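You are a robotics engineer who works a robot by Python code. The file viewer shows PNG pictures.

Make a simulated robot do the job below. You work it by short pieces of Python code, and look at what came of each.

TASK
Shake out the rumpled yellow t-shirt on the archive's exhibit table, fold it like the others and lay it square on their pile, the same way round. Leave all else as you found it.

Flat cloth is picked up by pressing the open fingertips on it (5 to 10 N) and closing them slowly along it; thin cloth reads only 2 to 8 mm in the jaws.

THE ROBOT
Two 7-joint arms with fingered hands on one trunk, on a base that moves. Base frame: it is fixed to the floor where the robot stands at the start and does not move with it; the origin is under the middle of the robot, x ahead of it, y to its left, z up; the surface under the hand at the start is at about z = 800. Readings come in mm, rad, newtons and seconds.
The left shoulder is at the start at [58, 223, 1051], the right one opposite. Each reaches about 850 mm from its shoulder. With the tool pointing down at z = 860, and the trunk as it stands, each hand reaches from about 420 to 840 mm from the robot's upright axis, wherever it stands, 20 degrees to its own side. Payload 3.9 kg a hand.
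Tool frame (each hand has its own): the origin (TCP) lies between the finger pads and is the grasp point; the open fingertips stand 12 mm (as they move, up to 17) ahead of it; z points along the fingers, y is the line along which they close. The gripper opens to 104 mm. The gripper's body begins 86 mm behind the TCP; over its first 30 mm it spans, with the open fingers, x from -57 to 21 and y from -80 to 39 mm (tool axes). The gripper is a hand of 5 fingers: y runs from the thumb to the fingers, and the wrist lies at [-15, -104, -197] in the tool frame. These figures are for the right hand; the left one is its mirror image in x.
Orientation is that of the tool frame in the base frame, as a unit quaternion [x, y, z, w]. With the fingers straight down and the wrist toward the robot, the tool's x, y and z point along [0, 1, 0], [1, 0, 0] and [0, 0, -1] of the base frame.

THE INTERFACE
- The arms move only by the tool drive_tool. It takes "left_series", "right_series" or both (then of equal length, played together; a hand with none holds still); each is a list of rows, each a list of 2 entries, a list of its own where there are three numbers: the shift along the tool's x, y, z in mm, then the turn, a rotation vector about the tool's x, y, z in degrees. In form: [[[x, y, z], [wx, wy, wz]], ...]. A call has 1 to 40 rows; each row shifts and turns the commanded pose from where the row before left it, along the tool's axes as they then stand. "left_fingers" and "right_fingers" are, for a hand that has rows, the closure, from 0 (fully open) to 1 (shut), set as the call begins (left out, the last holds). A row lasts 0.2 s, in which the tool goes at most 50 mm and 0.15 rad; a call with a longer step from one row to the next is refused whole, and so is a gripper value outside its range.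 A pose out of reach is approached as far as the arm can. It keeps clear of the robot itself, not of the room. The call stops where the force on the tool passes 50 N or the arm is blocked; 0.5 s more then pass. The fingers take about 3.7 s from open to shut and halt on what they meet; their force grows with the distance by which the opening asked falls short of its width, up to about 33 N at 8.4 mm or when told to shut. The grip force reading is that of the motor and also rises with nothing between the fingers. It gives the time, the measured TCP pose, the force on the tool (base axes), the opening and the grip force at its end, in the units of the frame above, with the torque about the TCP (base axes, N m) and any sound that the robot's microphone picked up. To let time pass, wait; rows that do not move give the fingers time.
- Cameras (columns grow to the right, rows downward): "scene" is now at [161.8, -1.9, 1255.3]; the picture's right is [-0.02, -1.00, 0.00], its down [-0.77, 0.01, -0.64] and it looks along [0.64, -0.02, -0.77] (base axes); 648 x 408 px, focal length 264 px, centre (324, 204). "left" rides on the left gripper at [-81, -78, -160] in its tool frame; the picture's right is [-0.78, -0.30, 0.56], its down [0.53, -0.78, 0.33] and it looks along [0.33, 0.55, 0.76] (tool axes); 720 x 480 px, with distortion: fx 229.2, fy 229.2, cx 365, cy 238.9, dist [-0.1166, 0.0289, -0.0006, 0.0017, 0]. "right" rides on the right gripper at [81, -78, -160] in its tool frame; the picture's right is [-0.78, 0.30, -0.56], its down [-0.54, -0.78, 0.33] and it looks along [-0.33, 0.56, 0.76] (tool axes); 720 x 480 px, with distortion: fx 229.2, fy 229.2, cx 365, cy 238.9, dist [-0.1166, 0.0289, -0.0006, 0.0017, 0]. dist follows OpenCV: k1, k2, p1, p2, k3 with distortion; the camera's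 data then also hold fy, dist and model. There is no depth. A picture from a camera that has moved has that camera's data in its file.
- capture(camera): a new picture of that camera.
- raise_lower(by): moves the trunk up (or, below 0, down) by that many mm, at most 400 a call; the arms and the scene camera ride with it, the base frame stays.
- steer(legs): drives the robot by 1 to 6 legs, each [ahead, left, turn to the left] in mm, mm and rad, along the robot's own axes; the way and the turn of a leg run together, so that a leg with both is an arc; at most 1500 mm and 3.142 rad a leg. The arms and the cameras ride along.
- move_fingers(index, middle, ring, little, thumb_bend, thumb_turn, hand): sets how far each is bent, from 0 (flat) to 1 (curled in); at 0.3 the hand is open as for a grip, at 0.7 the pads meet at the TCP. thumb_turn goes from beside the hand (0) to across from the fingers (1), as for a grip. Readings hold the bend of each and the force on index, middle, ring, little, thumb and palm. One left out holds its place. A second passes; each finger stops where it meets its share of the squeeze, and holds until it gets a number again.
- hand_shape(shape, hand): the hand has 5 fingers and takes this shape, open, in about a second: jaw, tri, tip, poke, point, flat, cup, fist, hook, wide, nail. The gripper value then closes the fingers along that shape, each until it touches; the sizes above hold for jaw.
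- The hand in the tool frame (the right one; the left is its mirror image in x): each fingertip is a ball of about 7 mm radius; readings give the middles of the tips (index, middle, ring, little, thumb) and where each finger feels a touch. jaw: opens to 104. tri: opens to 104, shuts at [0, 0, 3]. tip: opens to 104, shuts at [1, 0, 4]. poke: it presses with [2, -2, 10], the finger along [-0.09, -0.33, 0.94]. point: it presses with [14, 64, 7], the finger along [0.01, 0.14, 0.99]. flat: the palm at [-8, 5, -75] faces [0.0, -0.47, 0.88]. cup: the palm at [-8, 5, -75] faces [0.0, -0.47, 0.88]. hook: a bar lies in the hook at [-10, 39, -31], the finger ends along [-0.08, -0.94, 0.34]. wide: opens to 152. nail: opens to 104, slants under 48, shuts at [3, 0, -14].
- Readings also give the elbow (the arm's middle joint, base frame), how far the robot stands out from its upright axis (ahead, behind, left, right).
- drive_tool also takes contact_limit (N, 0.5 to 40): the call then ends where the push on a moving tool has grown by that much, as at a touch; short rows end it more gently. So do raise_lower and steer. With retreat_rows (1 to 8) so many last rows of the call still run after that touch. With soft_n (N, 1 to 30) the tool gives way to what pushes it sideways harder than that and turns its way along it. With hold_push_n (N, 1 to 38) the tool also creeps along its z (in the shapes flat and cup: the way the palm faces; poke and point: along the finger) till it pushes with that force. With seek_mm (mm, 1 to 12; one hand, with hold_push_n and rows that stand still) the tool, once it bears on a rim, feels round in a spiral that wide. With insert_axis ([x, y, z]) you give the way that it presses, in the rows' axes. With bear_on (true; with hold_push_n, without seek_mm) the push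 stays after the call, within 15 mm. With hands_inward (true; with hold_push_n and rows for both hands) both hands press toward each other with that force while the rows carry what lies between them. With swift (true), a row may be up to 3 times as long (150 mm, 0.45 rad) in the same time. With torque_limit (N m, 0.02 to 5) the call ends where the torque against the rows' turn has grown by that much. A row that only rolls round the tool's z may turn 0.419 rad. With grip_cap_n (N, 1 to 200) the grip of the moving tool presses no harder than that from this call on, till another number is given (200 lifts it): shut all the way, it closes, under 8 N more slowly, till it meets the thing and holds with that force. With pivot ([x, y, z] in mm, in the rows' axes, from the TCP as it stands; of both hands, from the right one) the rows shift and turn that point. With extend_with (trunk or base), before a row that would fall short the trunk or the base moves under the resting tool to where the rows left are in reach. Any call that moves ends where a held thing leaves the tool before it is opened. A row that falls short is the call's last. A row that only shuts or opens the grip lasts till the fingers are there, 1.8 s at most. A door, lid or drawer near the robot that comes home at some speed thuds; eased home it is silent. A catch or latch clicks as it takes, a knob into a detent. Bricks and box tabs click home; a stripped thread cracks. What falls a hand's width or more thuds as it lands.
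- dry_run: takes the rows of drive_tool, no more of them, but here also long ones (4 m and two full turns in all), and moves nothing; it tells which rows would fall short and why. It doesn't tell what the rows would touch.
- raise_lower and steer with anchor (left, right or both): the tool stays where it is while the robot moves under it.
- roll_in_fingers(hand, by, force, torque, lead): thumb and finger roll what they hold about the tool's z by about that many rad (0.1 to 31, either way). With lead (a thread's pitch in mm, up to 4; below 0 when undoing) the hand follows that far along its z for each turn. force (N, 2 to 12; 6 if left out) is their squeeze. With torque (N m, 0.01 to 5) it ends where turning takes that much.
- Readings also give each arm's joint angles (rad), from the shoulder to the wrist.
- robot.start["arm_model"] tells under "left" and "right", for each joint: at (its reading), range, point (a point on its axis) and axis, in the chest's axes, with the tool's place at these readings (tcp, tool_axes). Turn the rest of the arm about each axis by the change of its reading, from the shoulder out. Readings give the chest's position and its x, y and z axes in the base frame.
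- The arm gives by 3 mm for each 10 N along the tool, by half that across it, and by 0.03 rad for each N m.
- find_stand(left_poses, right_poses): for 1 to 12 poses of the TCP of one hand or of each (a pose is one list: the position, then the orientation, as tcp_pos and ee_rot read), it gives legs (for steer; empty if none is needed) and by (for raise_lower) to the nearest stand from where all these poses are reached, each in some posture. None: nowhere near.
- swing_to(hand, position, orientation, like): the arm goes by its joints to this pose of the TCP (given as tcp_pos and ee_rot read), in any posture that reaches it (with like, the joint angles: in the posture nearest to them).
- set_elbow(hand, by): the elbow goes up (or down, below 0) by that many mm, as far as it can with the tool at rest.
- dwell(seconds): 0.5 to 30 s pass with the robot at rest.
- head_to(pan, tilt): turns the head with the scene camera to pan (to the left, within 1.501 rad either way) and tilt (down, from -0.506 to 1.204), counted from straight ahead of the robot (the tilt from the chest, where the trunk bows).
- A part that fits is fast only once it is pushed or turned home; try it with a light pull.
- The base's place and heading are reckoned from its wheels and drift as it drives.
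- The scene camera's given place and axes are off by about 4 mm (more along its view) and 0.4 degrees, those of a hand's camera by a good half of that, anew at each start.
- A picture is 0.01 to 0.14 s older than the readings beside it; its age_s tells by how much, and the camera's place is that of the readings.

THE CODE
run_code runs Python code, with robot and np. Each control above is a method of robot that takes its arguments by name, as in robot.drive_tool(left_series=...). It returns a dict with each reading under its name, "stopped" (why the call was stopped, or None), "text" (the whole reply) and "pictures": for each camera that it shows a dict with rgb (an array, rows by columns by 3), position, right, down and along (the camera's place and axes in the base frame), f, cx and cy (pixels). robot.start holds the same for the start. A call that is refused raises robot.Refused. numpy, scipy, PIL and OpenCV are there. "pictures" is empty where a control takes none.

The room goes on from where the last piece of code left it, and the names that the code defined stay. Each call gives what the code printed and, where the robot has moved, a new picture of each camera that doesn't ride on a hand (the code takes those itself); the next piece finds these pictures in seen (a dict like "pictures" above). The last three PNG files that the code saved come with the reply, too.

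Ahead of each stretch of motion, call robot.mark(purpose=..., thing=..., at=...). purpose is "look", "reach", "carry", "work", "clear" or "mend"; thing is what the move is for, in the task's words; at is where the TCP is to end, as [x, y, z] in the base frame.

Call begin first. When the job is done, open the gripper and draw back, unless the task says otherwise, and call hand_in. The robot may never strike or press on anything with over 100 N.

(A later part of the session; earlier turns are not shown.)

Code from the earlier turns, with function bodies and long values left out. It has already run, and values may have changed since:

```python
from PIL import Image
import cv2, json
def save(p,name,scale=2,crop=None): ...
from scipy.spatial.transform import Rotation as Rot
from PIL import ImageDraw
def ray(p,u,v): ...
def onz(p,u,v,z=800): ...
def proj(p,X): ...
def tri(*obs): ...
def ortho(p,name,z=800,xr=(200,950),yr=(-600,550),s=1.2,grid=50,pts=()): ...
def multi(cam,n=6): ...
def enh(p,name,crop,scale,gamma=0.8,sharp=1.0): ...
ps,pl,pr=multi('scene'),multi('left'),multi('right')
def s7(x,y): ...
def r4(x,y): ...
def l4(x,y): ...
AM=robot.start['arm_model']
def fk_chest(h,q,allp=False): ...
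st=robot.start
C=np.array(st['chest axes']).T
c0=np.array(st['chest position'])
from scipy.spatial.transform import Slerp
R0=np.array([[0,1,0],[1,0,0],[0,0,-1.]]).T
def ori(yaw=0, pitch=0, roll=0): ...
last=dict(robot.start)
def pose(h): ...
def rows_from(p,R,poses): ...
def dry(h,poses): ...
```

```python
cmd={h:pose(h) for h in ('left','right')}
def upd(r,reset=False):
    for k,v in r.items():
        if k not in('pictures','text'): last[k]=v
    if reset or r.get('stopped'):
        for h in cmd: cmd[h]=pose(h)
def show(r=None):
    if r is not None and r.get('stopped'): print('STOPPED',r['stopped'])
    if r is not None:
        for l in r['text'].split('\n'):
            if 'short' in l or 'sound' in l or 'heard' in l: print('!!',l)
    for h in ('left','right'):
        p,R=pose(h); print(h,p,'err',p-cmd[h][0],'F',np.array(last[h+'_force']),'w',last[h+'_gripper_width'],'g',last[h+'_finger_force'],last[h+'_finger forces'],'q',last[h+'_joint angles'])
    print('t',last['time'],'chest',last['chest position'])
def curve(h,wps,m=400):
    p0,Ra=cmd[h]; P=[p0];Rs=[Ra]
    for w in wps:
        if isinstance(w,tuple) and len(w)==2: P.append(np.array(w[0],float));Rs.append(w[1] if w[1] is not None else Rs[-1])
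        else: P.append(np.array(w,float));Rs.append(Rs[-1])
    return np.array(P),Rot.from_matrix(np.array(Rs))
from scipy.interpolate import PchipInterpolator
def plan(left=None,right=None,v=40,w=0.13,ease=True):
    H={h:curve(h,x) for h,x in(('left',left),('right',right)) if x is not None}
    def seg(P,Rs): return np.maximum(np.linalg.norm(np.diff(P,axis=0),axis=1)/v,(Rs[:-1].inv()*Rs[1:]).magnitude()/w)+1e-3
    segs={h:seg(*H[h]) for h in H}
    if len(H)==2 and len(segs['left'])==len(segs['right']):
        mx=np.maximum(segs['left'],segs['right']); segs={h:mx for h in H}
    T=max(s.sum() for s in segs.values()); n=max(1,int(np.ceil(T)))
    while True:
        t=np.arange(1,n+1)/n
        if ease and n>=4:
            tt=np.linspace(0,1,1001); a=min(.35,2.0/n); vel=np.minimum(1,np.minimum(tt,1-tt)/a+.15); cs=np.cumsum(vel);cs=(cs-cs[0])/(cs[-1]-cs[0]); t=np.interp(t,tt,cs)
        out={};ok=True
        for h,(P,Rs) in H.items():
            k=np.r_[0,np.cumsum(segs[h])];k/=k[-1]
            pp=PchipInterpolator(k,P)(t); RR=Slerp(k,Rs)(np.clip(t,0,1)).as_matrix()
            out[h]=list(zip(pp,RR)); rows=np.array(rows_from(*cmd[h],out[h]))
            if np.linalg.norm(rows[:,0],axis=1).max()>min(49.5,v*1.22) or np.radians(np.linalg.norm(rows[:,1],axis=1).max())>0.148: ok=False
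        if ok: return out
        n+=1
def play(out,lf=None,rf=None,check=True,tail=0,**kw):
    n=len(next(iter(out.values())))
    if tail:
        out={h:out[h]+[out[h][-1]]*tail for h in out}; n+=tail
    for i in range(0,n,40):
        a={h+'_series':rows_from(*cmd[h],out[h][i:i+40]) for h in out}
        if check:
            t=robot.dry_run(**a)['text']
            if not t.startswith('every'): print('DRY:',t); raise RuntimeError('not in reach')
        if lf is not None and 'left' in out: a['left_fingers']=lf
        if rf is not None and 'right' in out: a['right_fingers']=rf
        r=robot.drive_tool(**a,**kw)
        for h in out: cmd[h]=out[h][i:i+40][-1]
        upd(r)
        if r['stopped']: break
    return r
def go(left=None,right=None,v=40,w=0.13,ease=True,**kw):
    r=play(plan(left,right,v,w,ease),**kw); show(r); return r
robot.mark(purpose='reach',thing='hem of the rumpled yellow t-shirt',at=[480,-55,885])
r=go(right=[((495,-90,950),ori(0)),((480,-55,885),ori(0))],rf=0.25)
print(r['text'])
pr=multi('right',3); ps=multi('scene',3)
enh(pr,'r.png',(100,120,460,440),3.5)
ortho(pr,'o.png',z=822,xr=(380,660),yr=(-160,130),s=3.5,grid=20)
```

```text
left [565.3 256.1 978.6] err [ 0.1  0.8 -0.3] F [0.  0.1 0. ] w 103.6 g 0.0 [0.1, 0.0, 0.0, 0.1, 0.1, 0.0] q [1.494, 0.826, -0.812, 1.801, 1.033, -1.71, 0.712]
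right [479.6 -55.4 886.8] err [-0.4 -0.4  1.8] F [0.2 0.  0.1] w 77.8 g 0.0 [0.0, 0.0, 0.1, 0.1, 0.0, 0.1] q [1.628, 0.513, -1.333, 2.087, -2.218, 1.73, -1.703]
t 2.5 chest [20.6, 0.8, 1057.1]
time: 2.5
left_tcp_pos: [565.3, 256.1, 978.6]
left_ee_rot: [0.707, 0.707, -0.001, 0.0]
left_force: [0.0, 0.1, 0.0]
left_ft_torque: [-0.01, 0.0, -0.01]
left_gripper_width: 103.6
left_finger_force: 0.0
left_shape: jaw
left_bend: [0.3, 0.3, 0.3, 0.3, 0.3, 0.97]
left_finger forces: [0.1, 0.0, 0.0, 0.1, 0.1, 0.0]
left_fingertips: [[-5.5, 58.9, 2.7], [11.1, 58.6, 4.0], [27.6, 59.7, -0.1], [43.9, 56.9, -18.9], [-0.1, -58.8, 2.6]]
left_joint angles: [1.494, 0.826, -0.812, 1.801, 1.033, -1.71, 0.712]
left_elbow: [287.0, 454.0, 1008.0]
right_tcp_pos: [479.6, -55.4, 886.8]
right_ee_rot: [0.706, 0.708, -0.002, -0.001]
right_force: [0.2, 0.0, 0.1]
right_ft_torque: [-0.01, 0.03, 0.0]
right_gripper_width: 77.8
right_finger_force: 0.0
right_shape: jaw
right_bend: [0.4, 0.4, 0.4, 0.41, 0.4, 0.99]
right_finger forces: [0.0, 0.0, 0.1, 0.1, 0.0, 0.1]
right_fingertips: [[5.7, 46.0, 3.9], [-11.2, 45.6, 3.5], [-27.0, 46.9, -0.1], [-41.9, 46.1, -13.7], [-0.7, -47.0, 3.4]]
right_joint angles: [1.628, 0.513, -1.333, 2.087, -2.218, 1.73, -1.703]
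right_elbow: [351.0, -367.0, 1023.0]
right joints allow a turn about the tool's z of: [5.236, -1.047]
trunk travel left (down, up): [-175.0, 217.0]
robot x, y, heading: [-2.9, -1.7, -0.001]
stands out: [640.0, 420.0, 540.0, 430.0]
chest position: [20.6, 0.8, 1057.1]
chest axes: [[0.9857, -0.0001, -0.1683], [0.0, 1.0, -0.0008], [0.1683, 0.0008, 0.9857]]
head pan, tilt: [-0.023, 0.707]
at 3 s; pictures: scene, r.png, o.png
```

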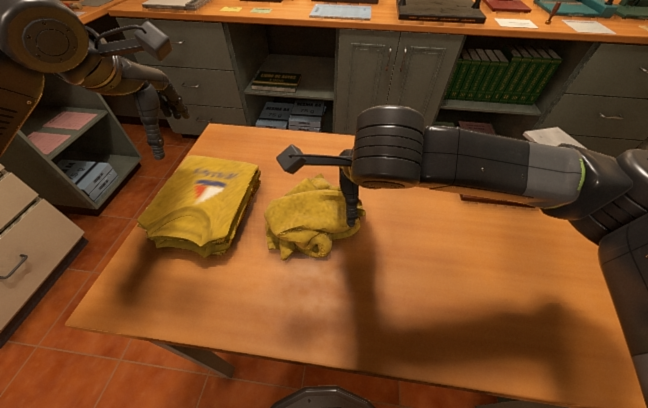

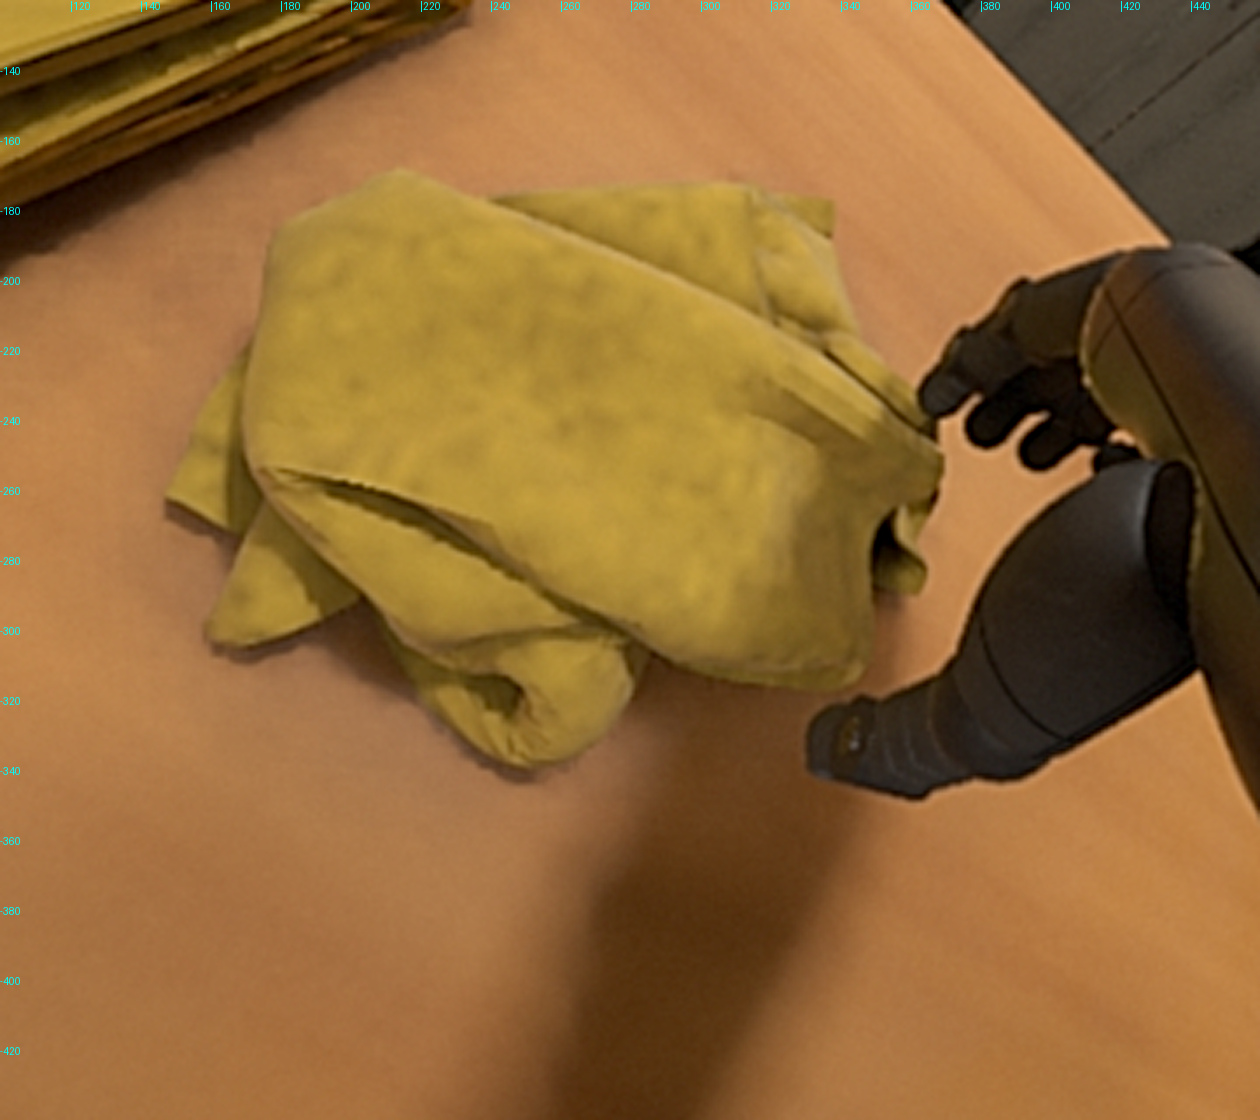

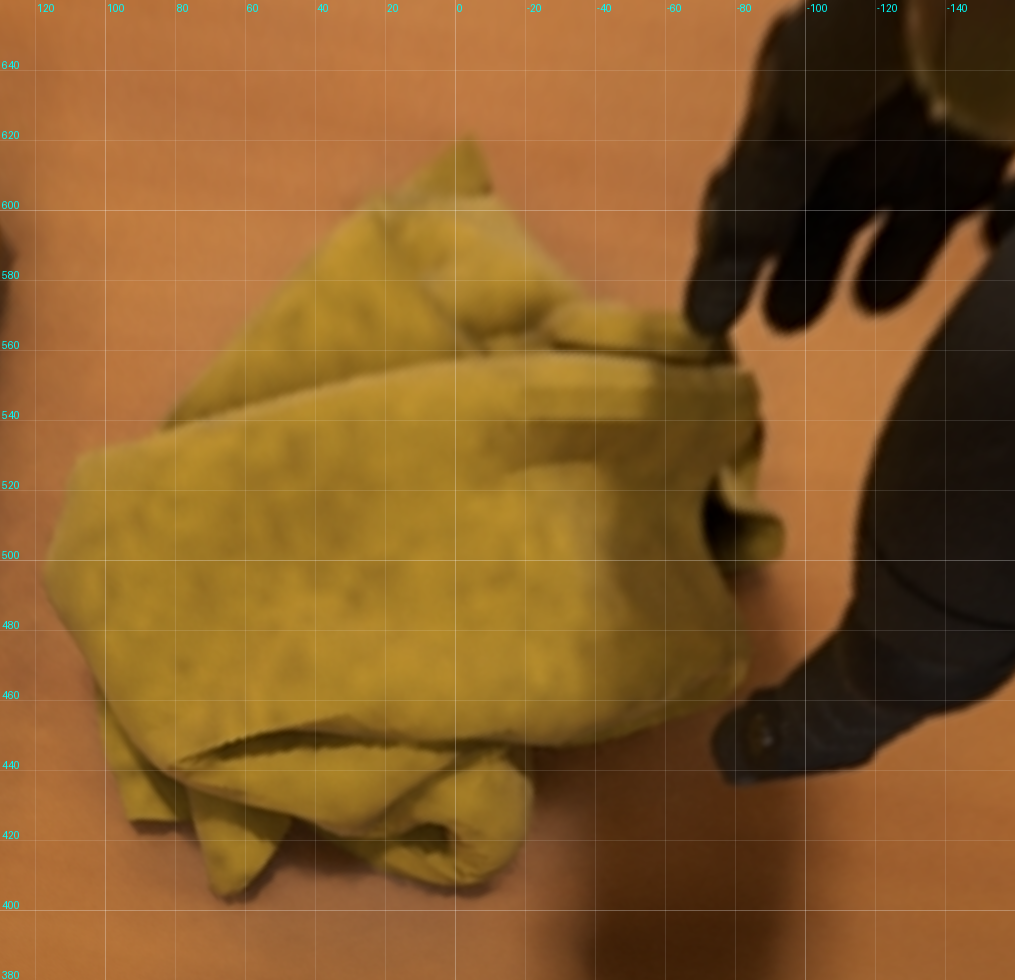

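```python
robot.mark(purpose='reach',thing='hem corner of the yellow t-shirt',at=[468,-60,815])
r=go(right=[((468,-60,845),ori(0))],rf=0.42,v=20)
r=go(right=[((468,-60,805),ori(0))],v=5,ease=False,contact_limit=5)
print(last['right_fingertips'])
enh(multi('right',2),'r.png',(100,120,460,440),3)
```

```text
left [565.3 256.  978.6] err [ 0.1  0.7 -0.3] F [ 0.3  0.2 -0.1] w 103.6 g 0.0 [0.0, 0.0, 0.1, 0.0, 0.1, 0.0] q [1.494, 0.826, -0.812, 1.801, 1.033, -1.71, 0.71]
right [467.5 -60.6 846.8] err [-0.5 -0.6  1.8] F [0.1 0.  0.2] w 55.9 g 0.1 [0.0, 0.1, 0.0, 0.0, 0.0, 0.1] q [1.557, 0.545, -1.396, 2.143, -2.309, 1.695, -1.656]
t 3.6 chest [20.5, 0.8, 1057.1]
STOPPED stopped in row 9 (right hand): the force on the tool changed by as much as was asked; the commanded pose now lies on the row's line, as far along as the tool got
left [565.4 256.  978.3] err [0. 0. 0.] F [-0.1  0.2  0.1] w 103.6 g 0.1 [0.0, 0.0, 0.1, 0.0, 0.0, 0.1] q [1.494, 0.824, -0.812, 1.799, 1.031, -1.709, 0.71]
right [468.3 -60.2 816.8] err [0. 0. 0.] F [-0.7  0.1  3.6] w 60.6 g 0.0 [0.0, 0.0, 0.1, 0.1, 0.0, 0.0] q [1.504, 0.552, -1.45, 2.14, -2.396, 1.648, -1.637]
t 6.3 chest [20.2, 0.9, 1057.0]
[[5.6, 37.0, 3.4], [-11.0, 36.9, 4.1], [-27.6, 38.2, 0.3], [-41.8, 39.9, -11.6], [0.1, -38.4, 3.2]]
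at 7 s; pictures: scene, r.png
```

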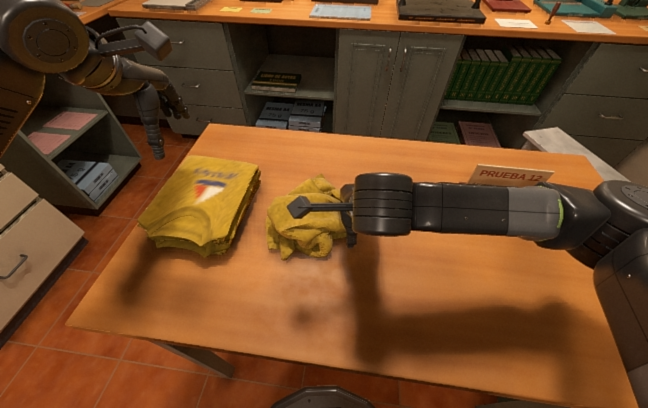

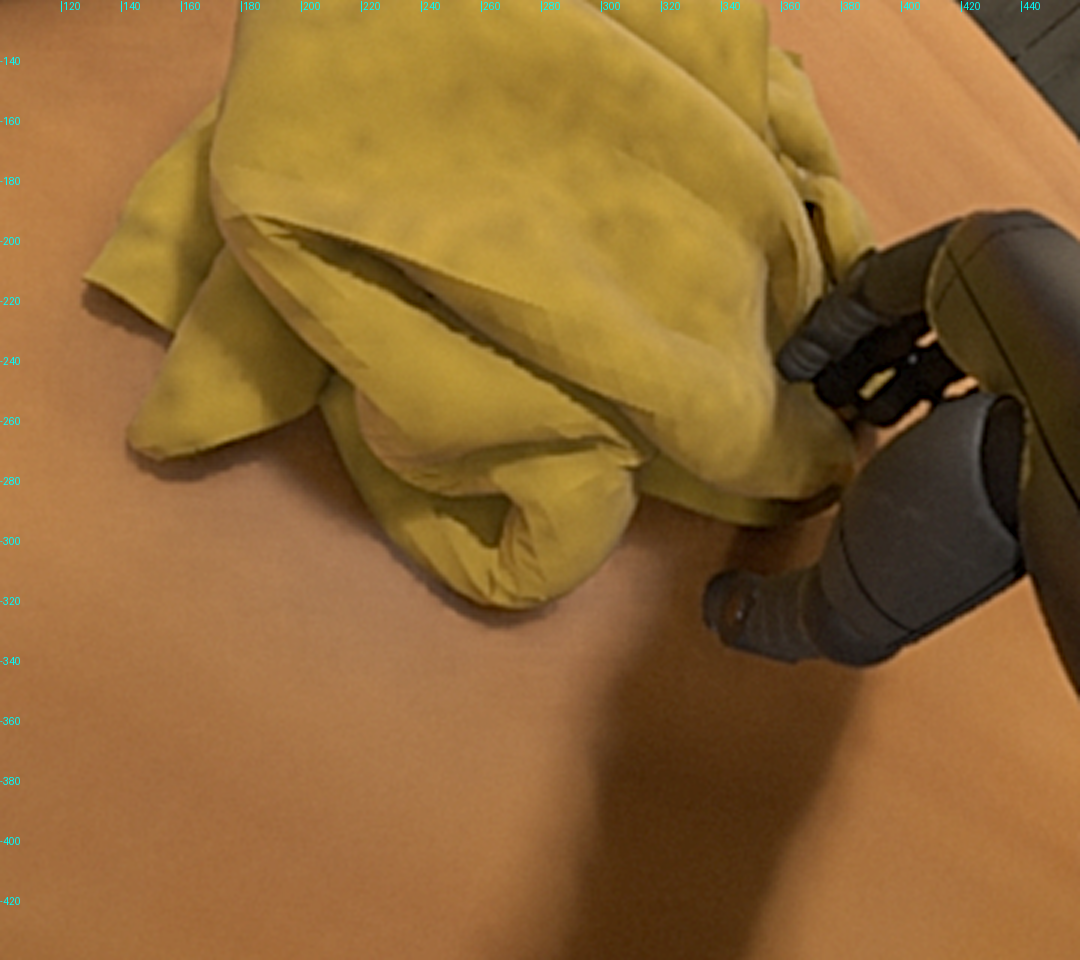

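```python
def still(hs,n,lf=None,rf=None,**kw):
    a={h+'_series':[[[0,0,0],[0,0,0]]]*n for h in hs}
    if lf is not None:a['left_fingers']=lf
    if rf is not None:a['right_fingers']=rf
    r=robot.drive_tool(**a,**kw); upd(r,reset='hold_push_n' in kw); show(r); return r
r=still(['right'],12,rf=1.0,hold_push_n=5)
print(r['text'])
enh(multi('right',2),'r.png',(100,120,460,440),3)
```

```text
left [565.1 256.  978.7] err [0. 0. 0.] F [-0.1  0.1  0. ] w 103.6 g 0.1 [0.1, 0.0, 0.0, 0.0, 0.0, 0.1] q [1.494, 0.826, -0.812, 1.799, 1.031, -1.709, 0.71]
right [468.6 -60.3 817.6] err [0. 0. 0.] F [-0.1 -0.8  5. ] w 0.0 g 32.9 [0.0, 0.0, 0.1, 0.0, 0.1, 0.0] q [1.506, 0.55, -1.449, 2.136, -2.391, 1.649, -1.639]
t 11.5 chest [20.0, 0.7, 1057.1]
time: 11.5
left_tcp_pos: [565.1, 256.0, 978.7]
left_ee_rot: [0.708, 0.706, -0.001, 0.0]
left_force: [-0.1, 0.1, 0.0]
left_mean force: [-0.01, 0.18, -0.06]
left_ft_torque: [-0.02, 0.0, -0.01]
left_gripper_width: 103.6
left_finger_force: 0.1
left_shape: jaw
left_bend: [0.3, 0.3, 0.3, 0.3, 0.3, 0.97]
left_finger forces: [0.1, 0.0, 0.0, 0.0, 0.0, 0.1]
left_fingertips: [[-5.5, 58.9, 2.7], [11.1, 58.6, 4.0], [27.6, 59.7, -0.1], [43.9, 56.9, -18.9], [-0.1, -58.8, 2.6]]
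left_joint angles: [1.494, 0.826, -0.812, 1.799, 1.031, -1.709, 0.71]
left_elbow: [287.0, 454.0, 1008.0]
right_tcp_pos: [468.6, -60.3, 817.6]
right_ee_rot: [0.707, 0.707, 0.001, 0.001]
right_force: [-0.1, -0.8, 5.0]
right_mean force: [0.07, -0.5, 5.17]
right_ft_torque: [-0.01, -0.02, -0.03]
right_gripper_width: 0.0
right_finger_force: 32.9
right_shape: jaw
right_bend: [0.69, 0.7, 0.72, 0.72, 0.7, 1.0]
right_finger forces: [0.0, 0.0, 0.1, 0.0, 0.1, 0.0]
right_fingertips: [[6.4, 4.7, 5.2], [-11.4, 5.0, 6.0], [-27.1, -0.6, 0.4], [-42.8, 2.2, -11.9], [0.1, -10.4, 3.9]]
right_joint angles: [1.506, 0.55, -1.449, 2.136, -2.391, 1.649, -1.639]
right_elbow: [340.0, -377.0, 987.0]
right joints allow a turn about the tool's z of: [5.061, -1.047]
trunk travel left (down, up): [-175.0, 216.0]
robot x, y, heading: [-2.9, -1.7, -0.001]
stands out: [640.0, 420.0, 540.0, 440.0]
chest position: [20.0, 0.7, 1057.1]
chest axes: [[0.9858, -0.0001, -0.1678], [0.0, 1.0, -0.0007], [0.1678, 0.0007, 0.9858]]
head pan, tilt: [-0.023, 0.707]
at 12 s; pictures: scene, r.png
```

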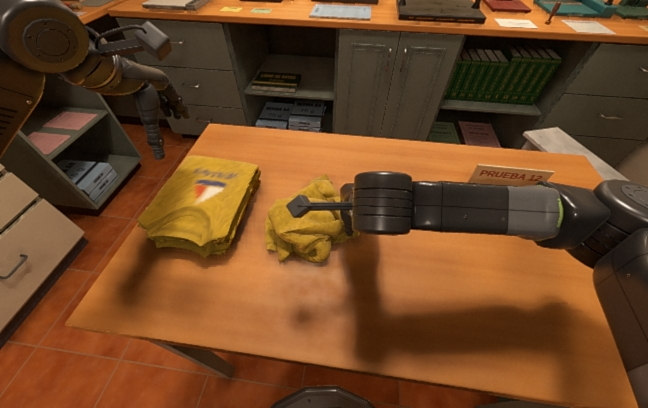

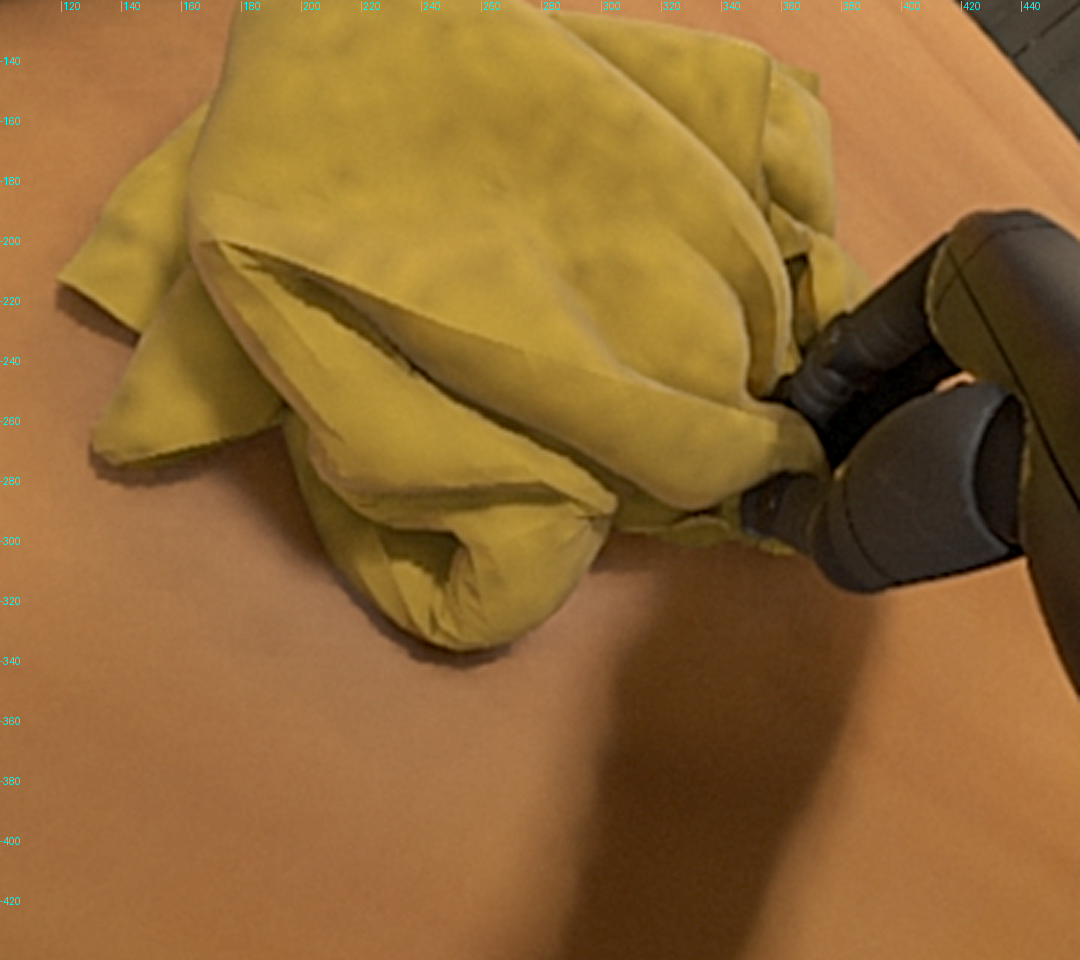

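```python
robot.mark(purpose='carry',thing='yellow t-shirt, lifted by its hem to shake it out',at=[500,-90,1120])
r=go(right=[((472,-62,880),ori(0)),((500,-90,1120),ori(10,25))],v=35)
ps=multi('scene',2);pl=multi('left',2);pr=multi('right',2)
enh(ps,'s.png',(180,0,520,300),3.5);save(pl,'l.png',1.6);save(pr,'r.png',1.6)
```

```text
left [565.3 255.7 978.7] err [ 0.2 -0.3  0. ] F [-0.1  0.2 -0.2] w 103.6 g 0.0 [0.1, 0.0, 0.0, 0.0, 0.0, 0.1] q [1.494, 0.826, -0.812, 1.801, 1.031, -1.71, 0.71]
right [ 499.2  -90.1 1117.8] err [-0.8 -0.1 -2.2] F [ 0.   0.2 -0.7] w 0.0 g 33.0 [0.0, 0.0, 0.0, 0.1, 0.1, 0.1] q [1.972, 0.656, -1.084, 2.11, -2.121, 1.656, -1.995]
t 14.2 chest [20.4, 0.5, 1057.1]
at 16 s; pictures: scene, s.png, l.png, r.png
```

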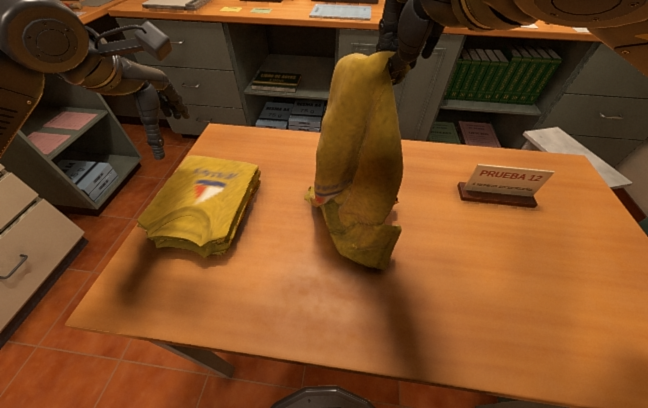

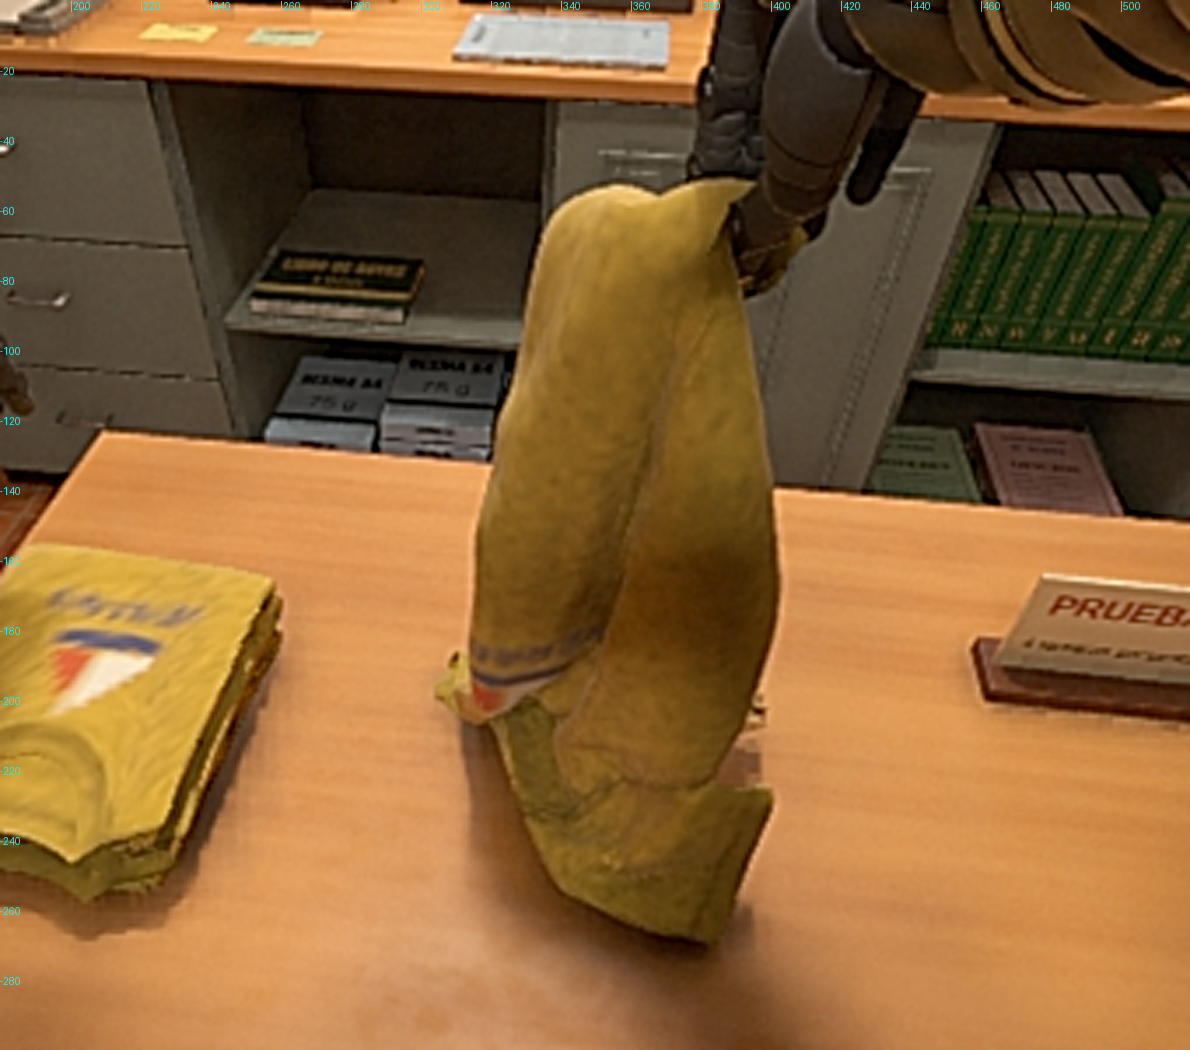

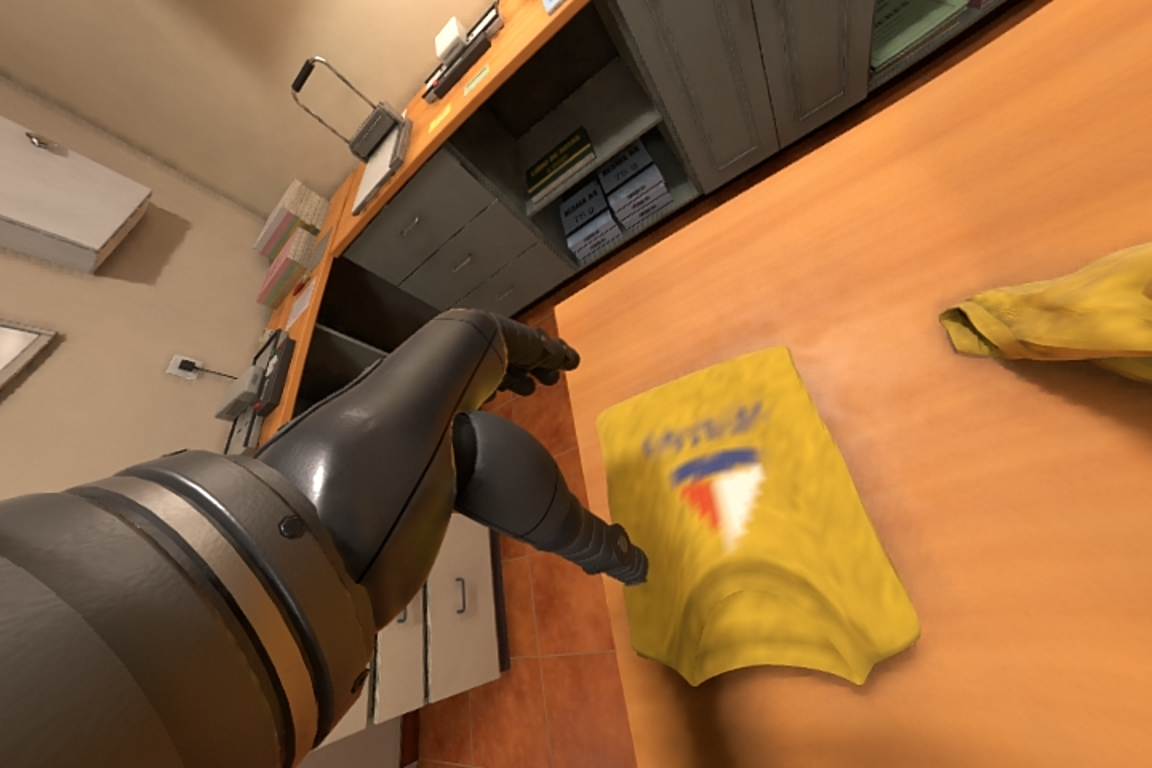

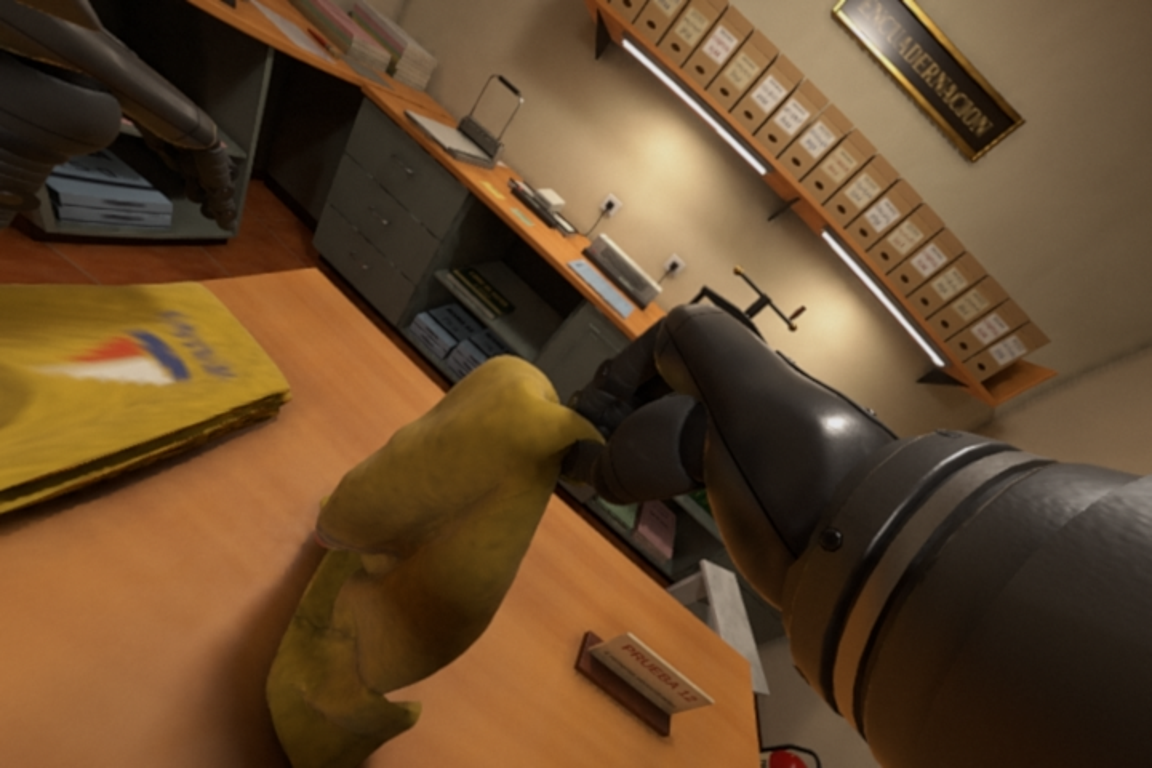

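```python
robot.mark(purpose='carry',thing='yellow t-shirt, lifted clear of the table',at=[520,-110,1380])
r=robot.raise_lower(by=180); upd(r,True); show(r); print(last['chest axes'],last['trunk travel left (down, up)'])
for o in [(40,45),(60,45),(50,60),(70,70),(45,30)]:
    print(o,dry('right',[((520,-110,1380),ori(*o))]))
ps=multi('scene',2);pl=multi('left',2);pr=multi('right',2)
enh(ps,'s.png',(180,0,520,330),3);save(pl,'l.png',1.6);save(pr,'r.png',1.6)
```

```text
left [ 565.3  256.2 1157.6] err [0. 0. 0.] F [-0.1  0.3 -0.3] w 103.6 g 0.0 [0.0, 0.0, 0.0, 0.0, 0.0, 0.1] q [1.227, 0.641, -0.625, 1.614, 0.833, -1.751, 0.529]
right [ 499.5  -89.3 1296.9] err [0. 0. 0.] F [-0.1  0.  -0.6] w 0.0 g 33.3 [0.0, 0.1, 0.0, 0.0, 0.1, 0.0] q [1.827, 0.661, -1.21, 1.995, -2.169, 1.501, -2.035]
t 18.9 chest [-25.9, 0.5, 1240.8]
[[1.0, 0.0, -0.0078], [0.0, 1.0, -0.0004], [0.0078, 0.0004, 1.0]] [-355.0, 36.0]
(40, 45) every row is in reach
(60, 45) right hand would fall short: row 1 (row 1: joint 7 at its end (1 is at the shoulder); short by 20.0 mm and 0.209 rad; another posture of the arm reaches the last pose; with extend_with the robot looks for a place from which the rows are in reach)
(50, 60) every row is in reach
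(70, 70) every row is in reach
(45, 30) every row is in reach
at 22 s; pictures: scene, s.png, l.png, r.png
```

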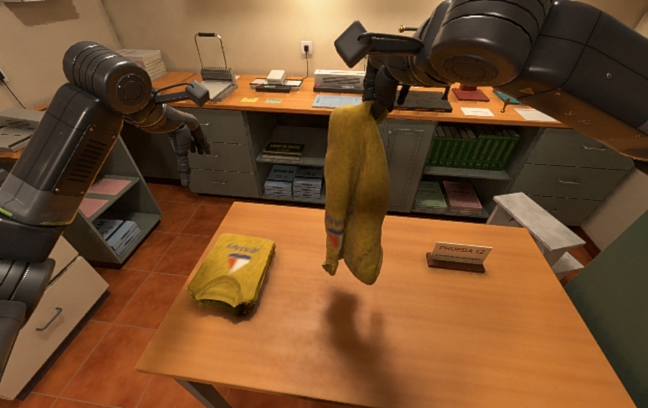

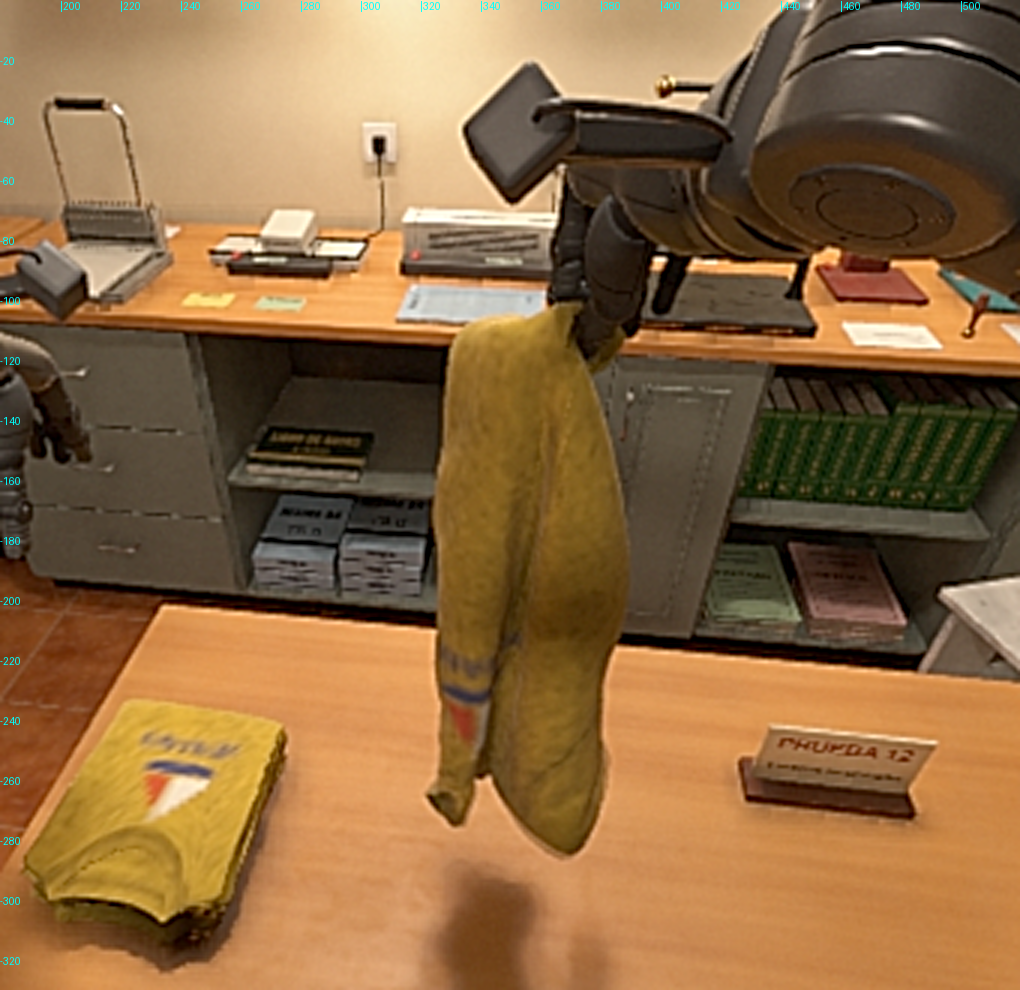

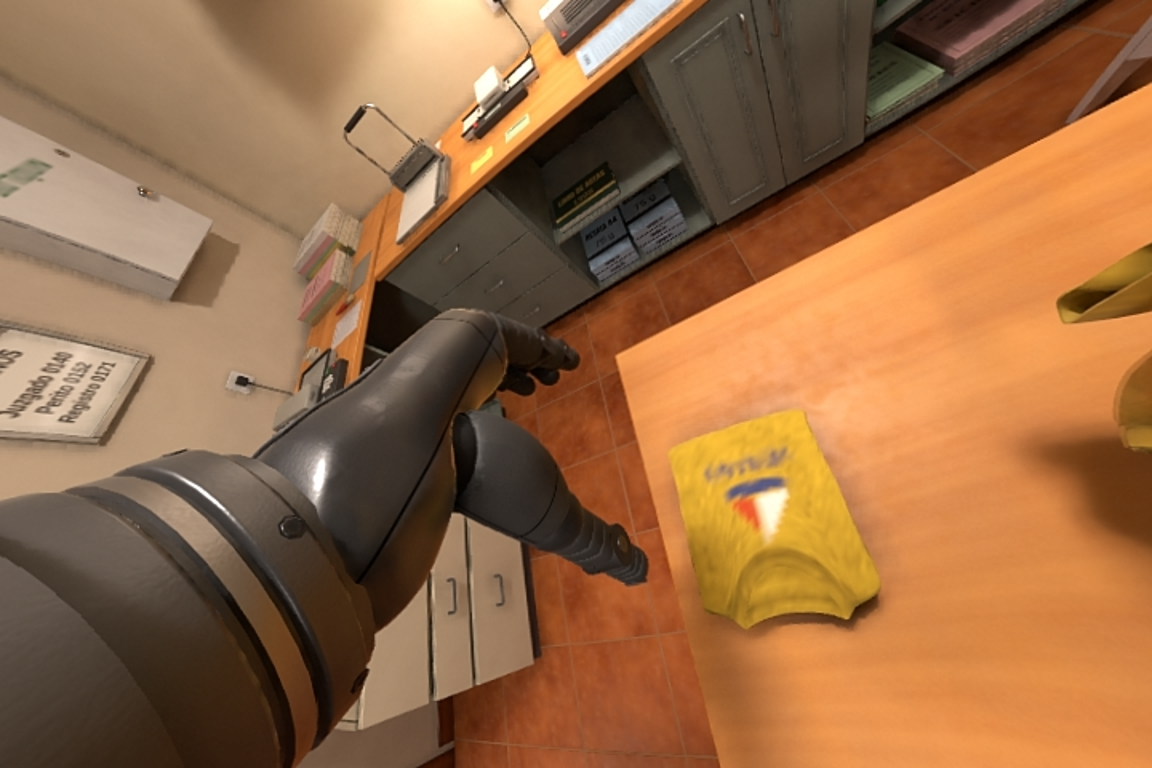

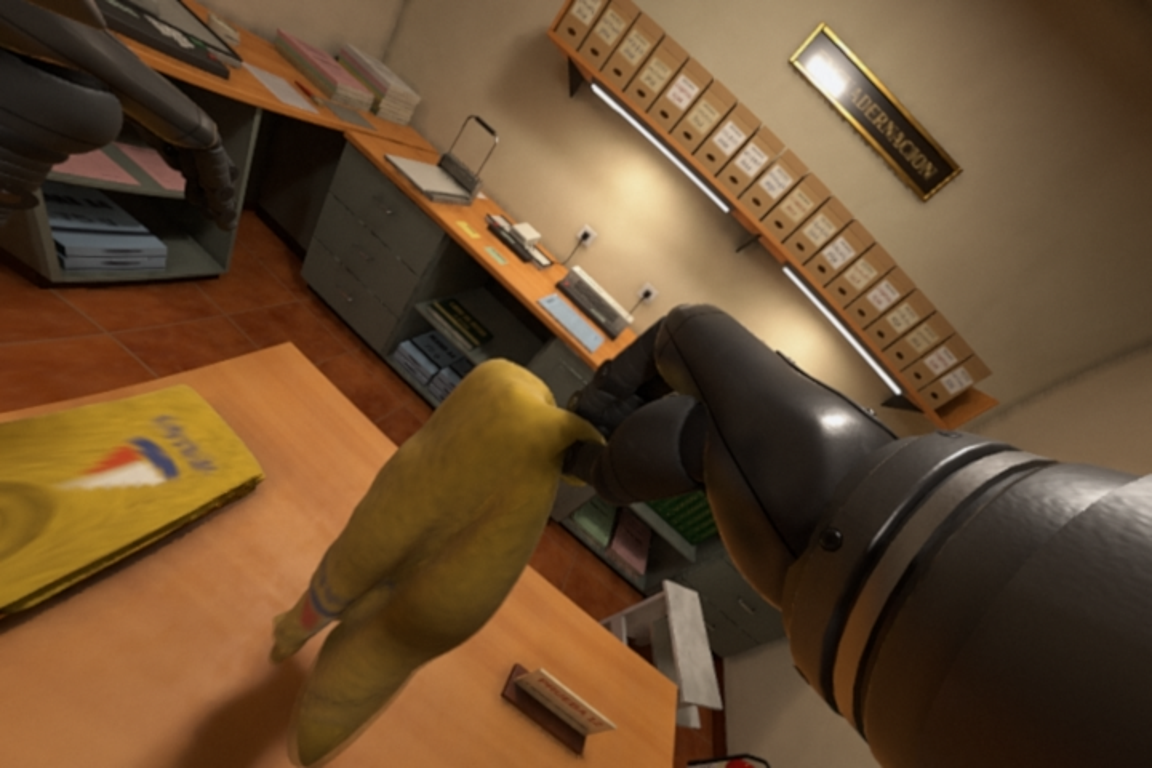

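```python
robot.mark(purpose='reach',thing='second hem corner of the yellow t-shirt',at=[560,140,1120])
out=plan(left=[((560,140,1120),ori(0,0,-70))],right=[((510,-100,1340),ori(50,25))],w=0.11)
r=play(out,lf=0.2,tail=4); show(r)
ps=multi('scene',2);pl=multi('left',2);pr=multi('right',2)
enh(ps,'s.png',(180,0,520,330),3);save(pl,'l.png',2);save(pr,'r.png',1.6)
```

```text
left [ 558.8  138.3 1121.9] err [-1.2 -1.7  1.9] F [-0.6  0.   0.3] w 83.7 g 0.1 [0.0, 0.0, 0.0, 0.1, 0.1, 0.0] q [0.625, 0.429, -0.099, 1.646, 1.306, -1.157, 0.719]
right [ 508.4 -102.4 1339.3] err [-1.6 -2.4 -0.7] F [-0.1  0.2 -0.5] w 0.0 g 32.7 [0.1, 0.0, 0.1, 0.0, 0.0, 0.0] q [1.548, 0.649, -0.716, 1.658, -1.655, 1.332, -3.011]
t 26.1 chest [-26.2, 0.0, 1241.5]
at 26 s; pictures: scene, s.png, l.png, r.png
```

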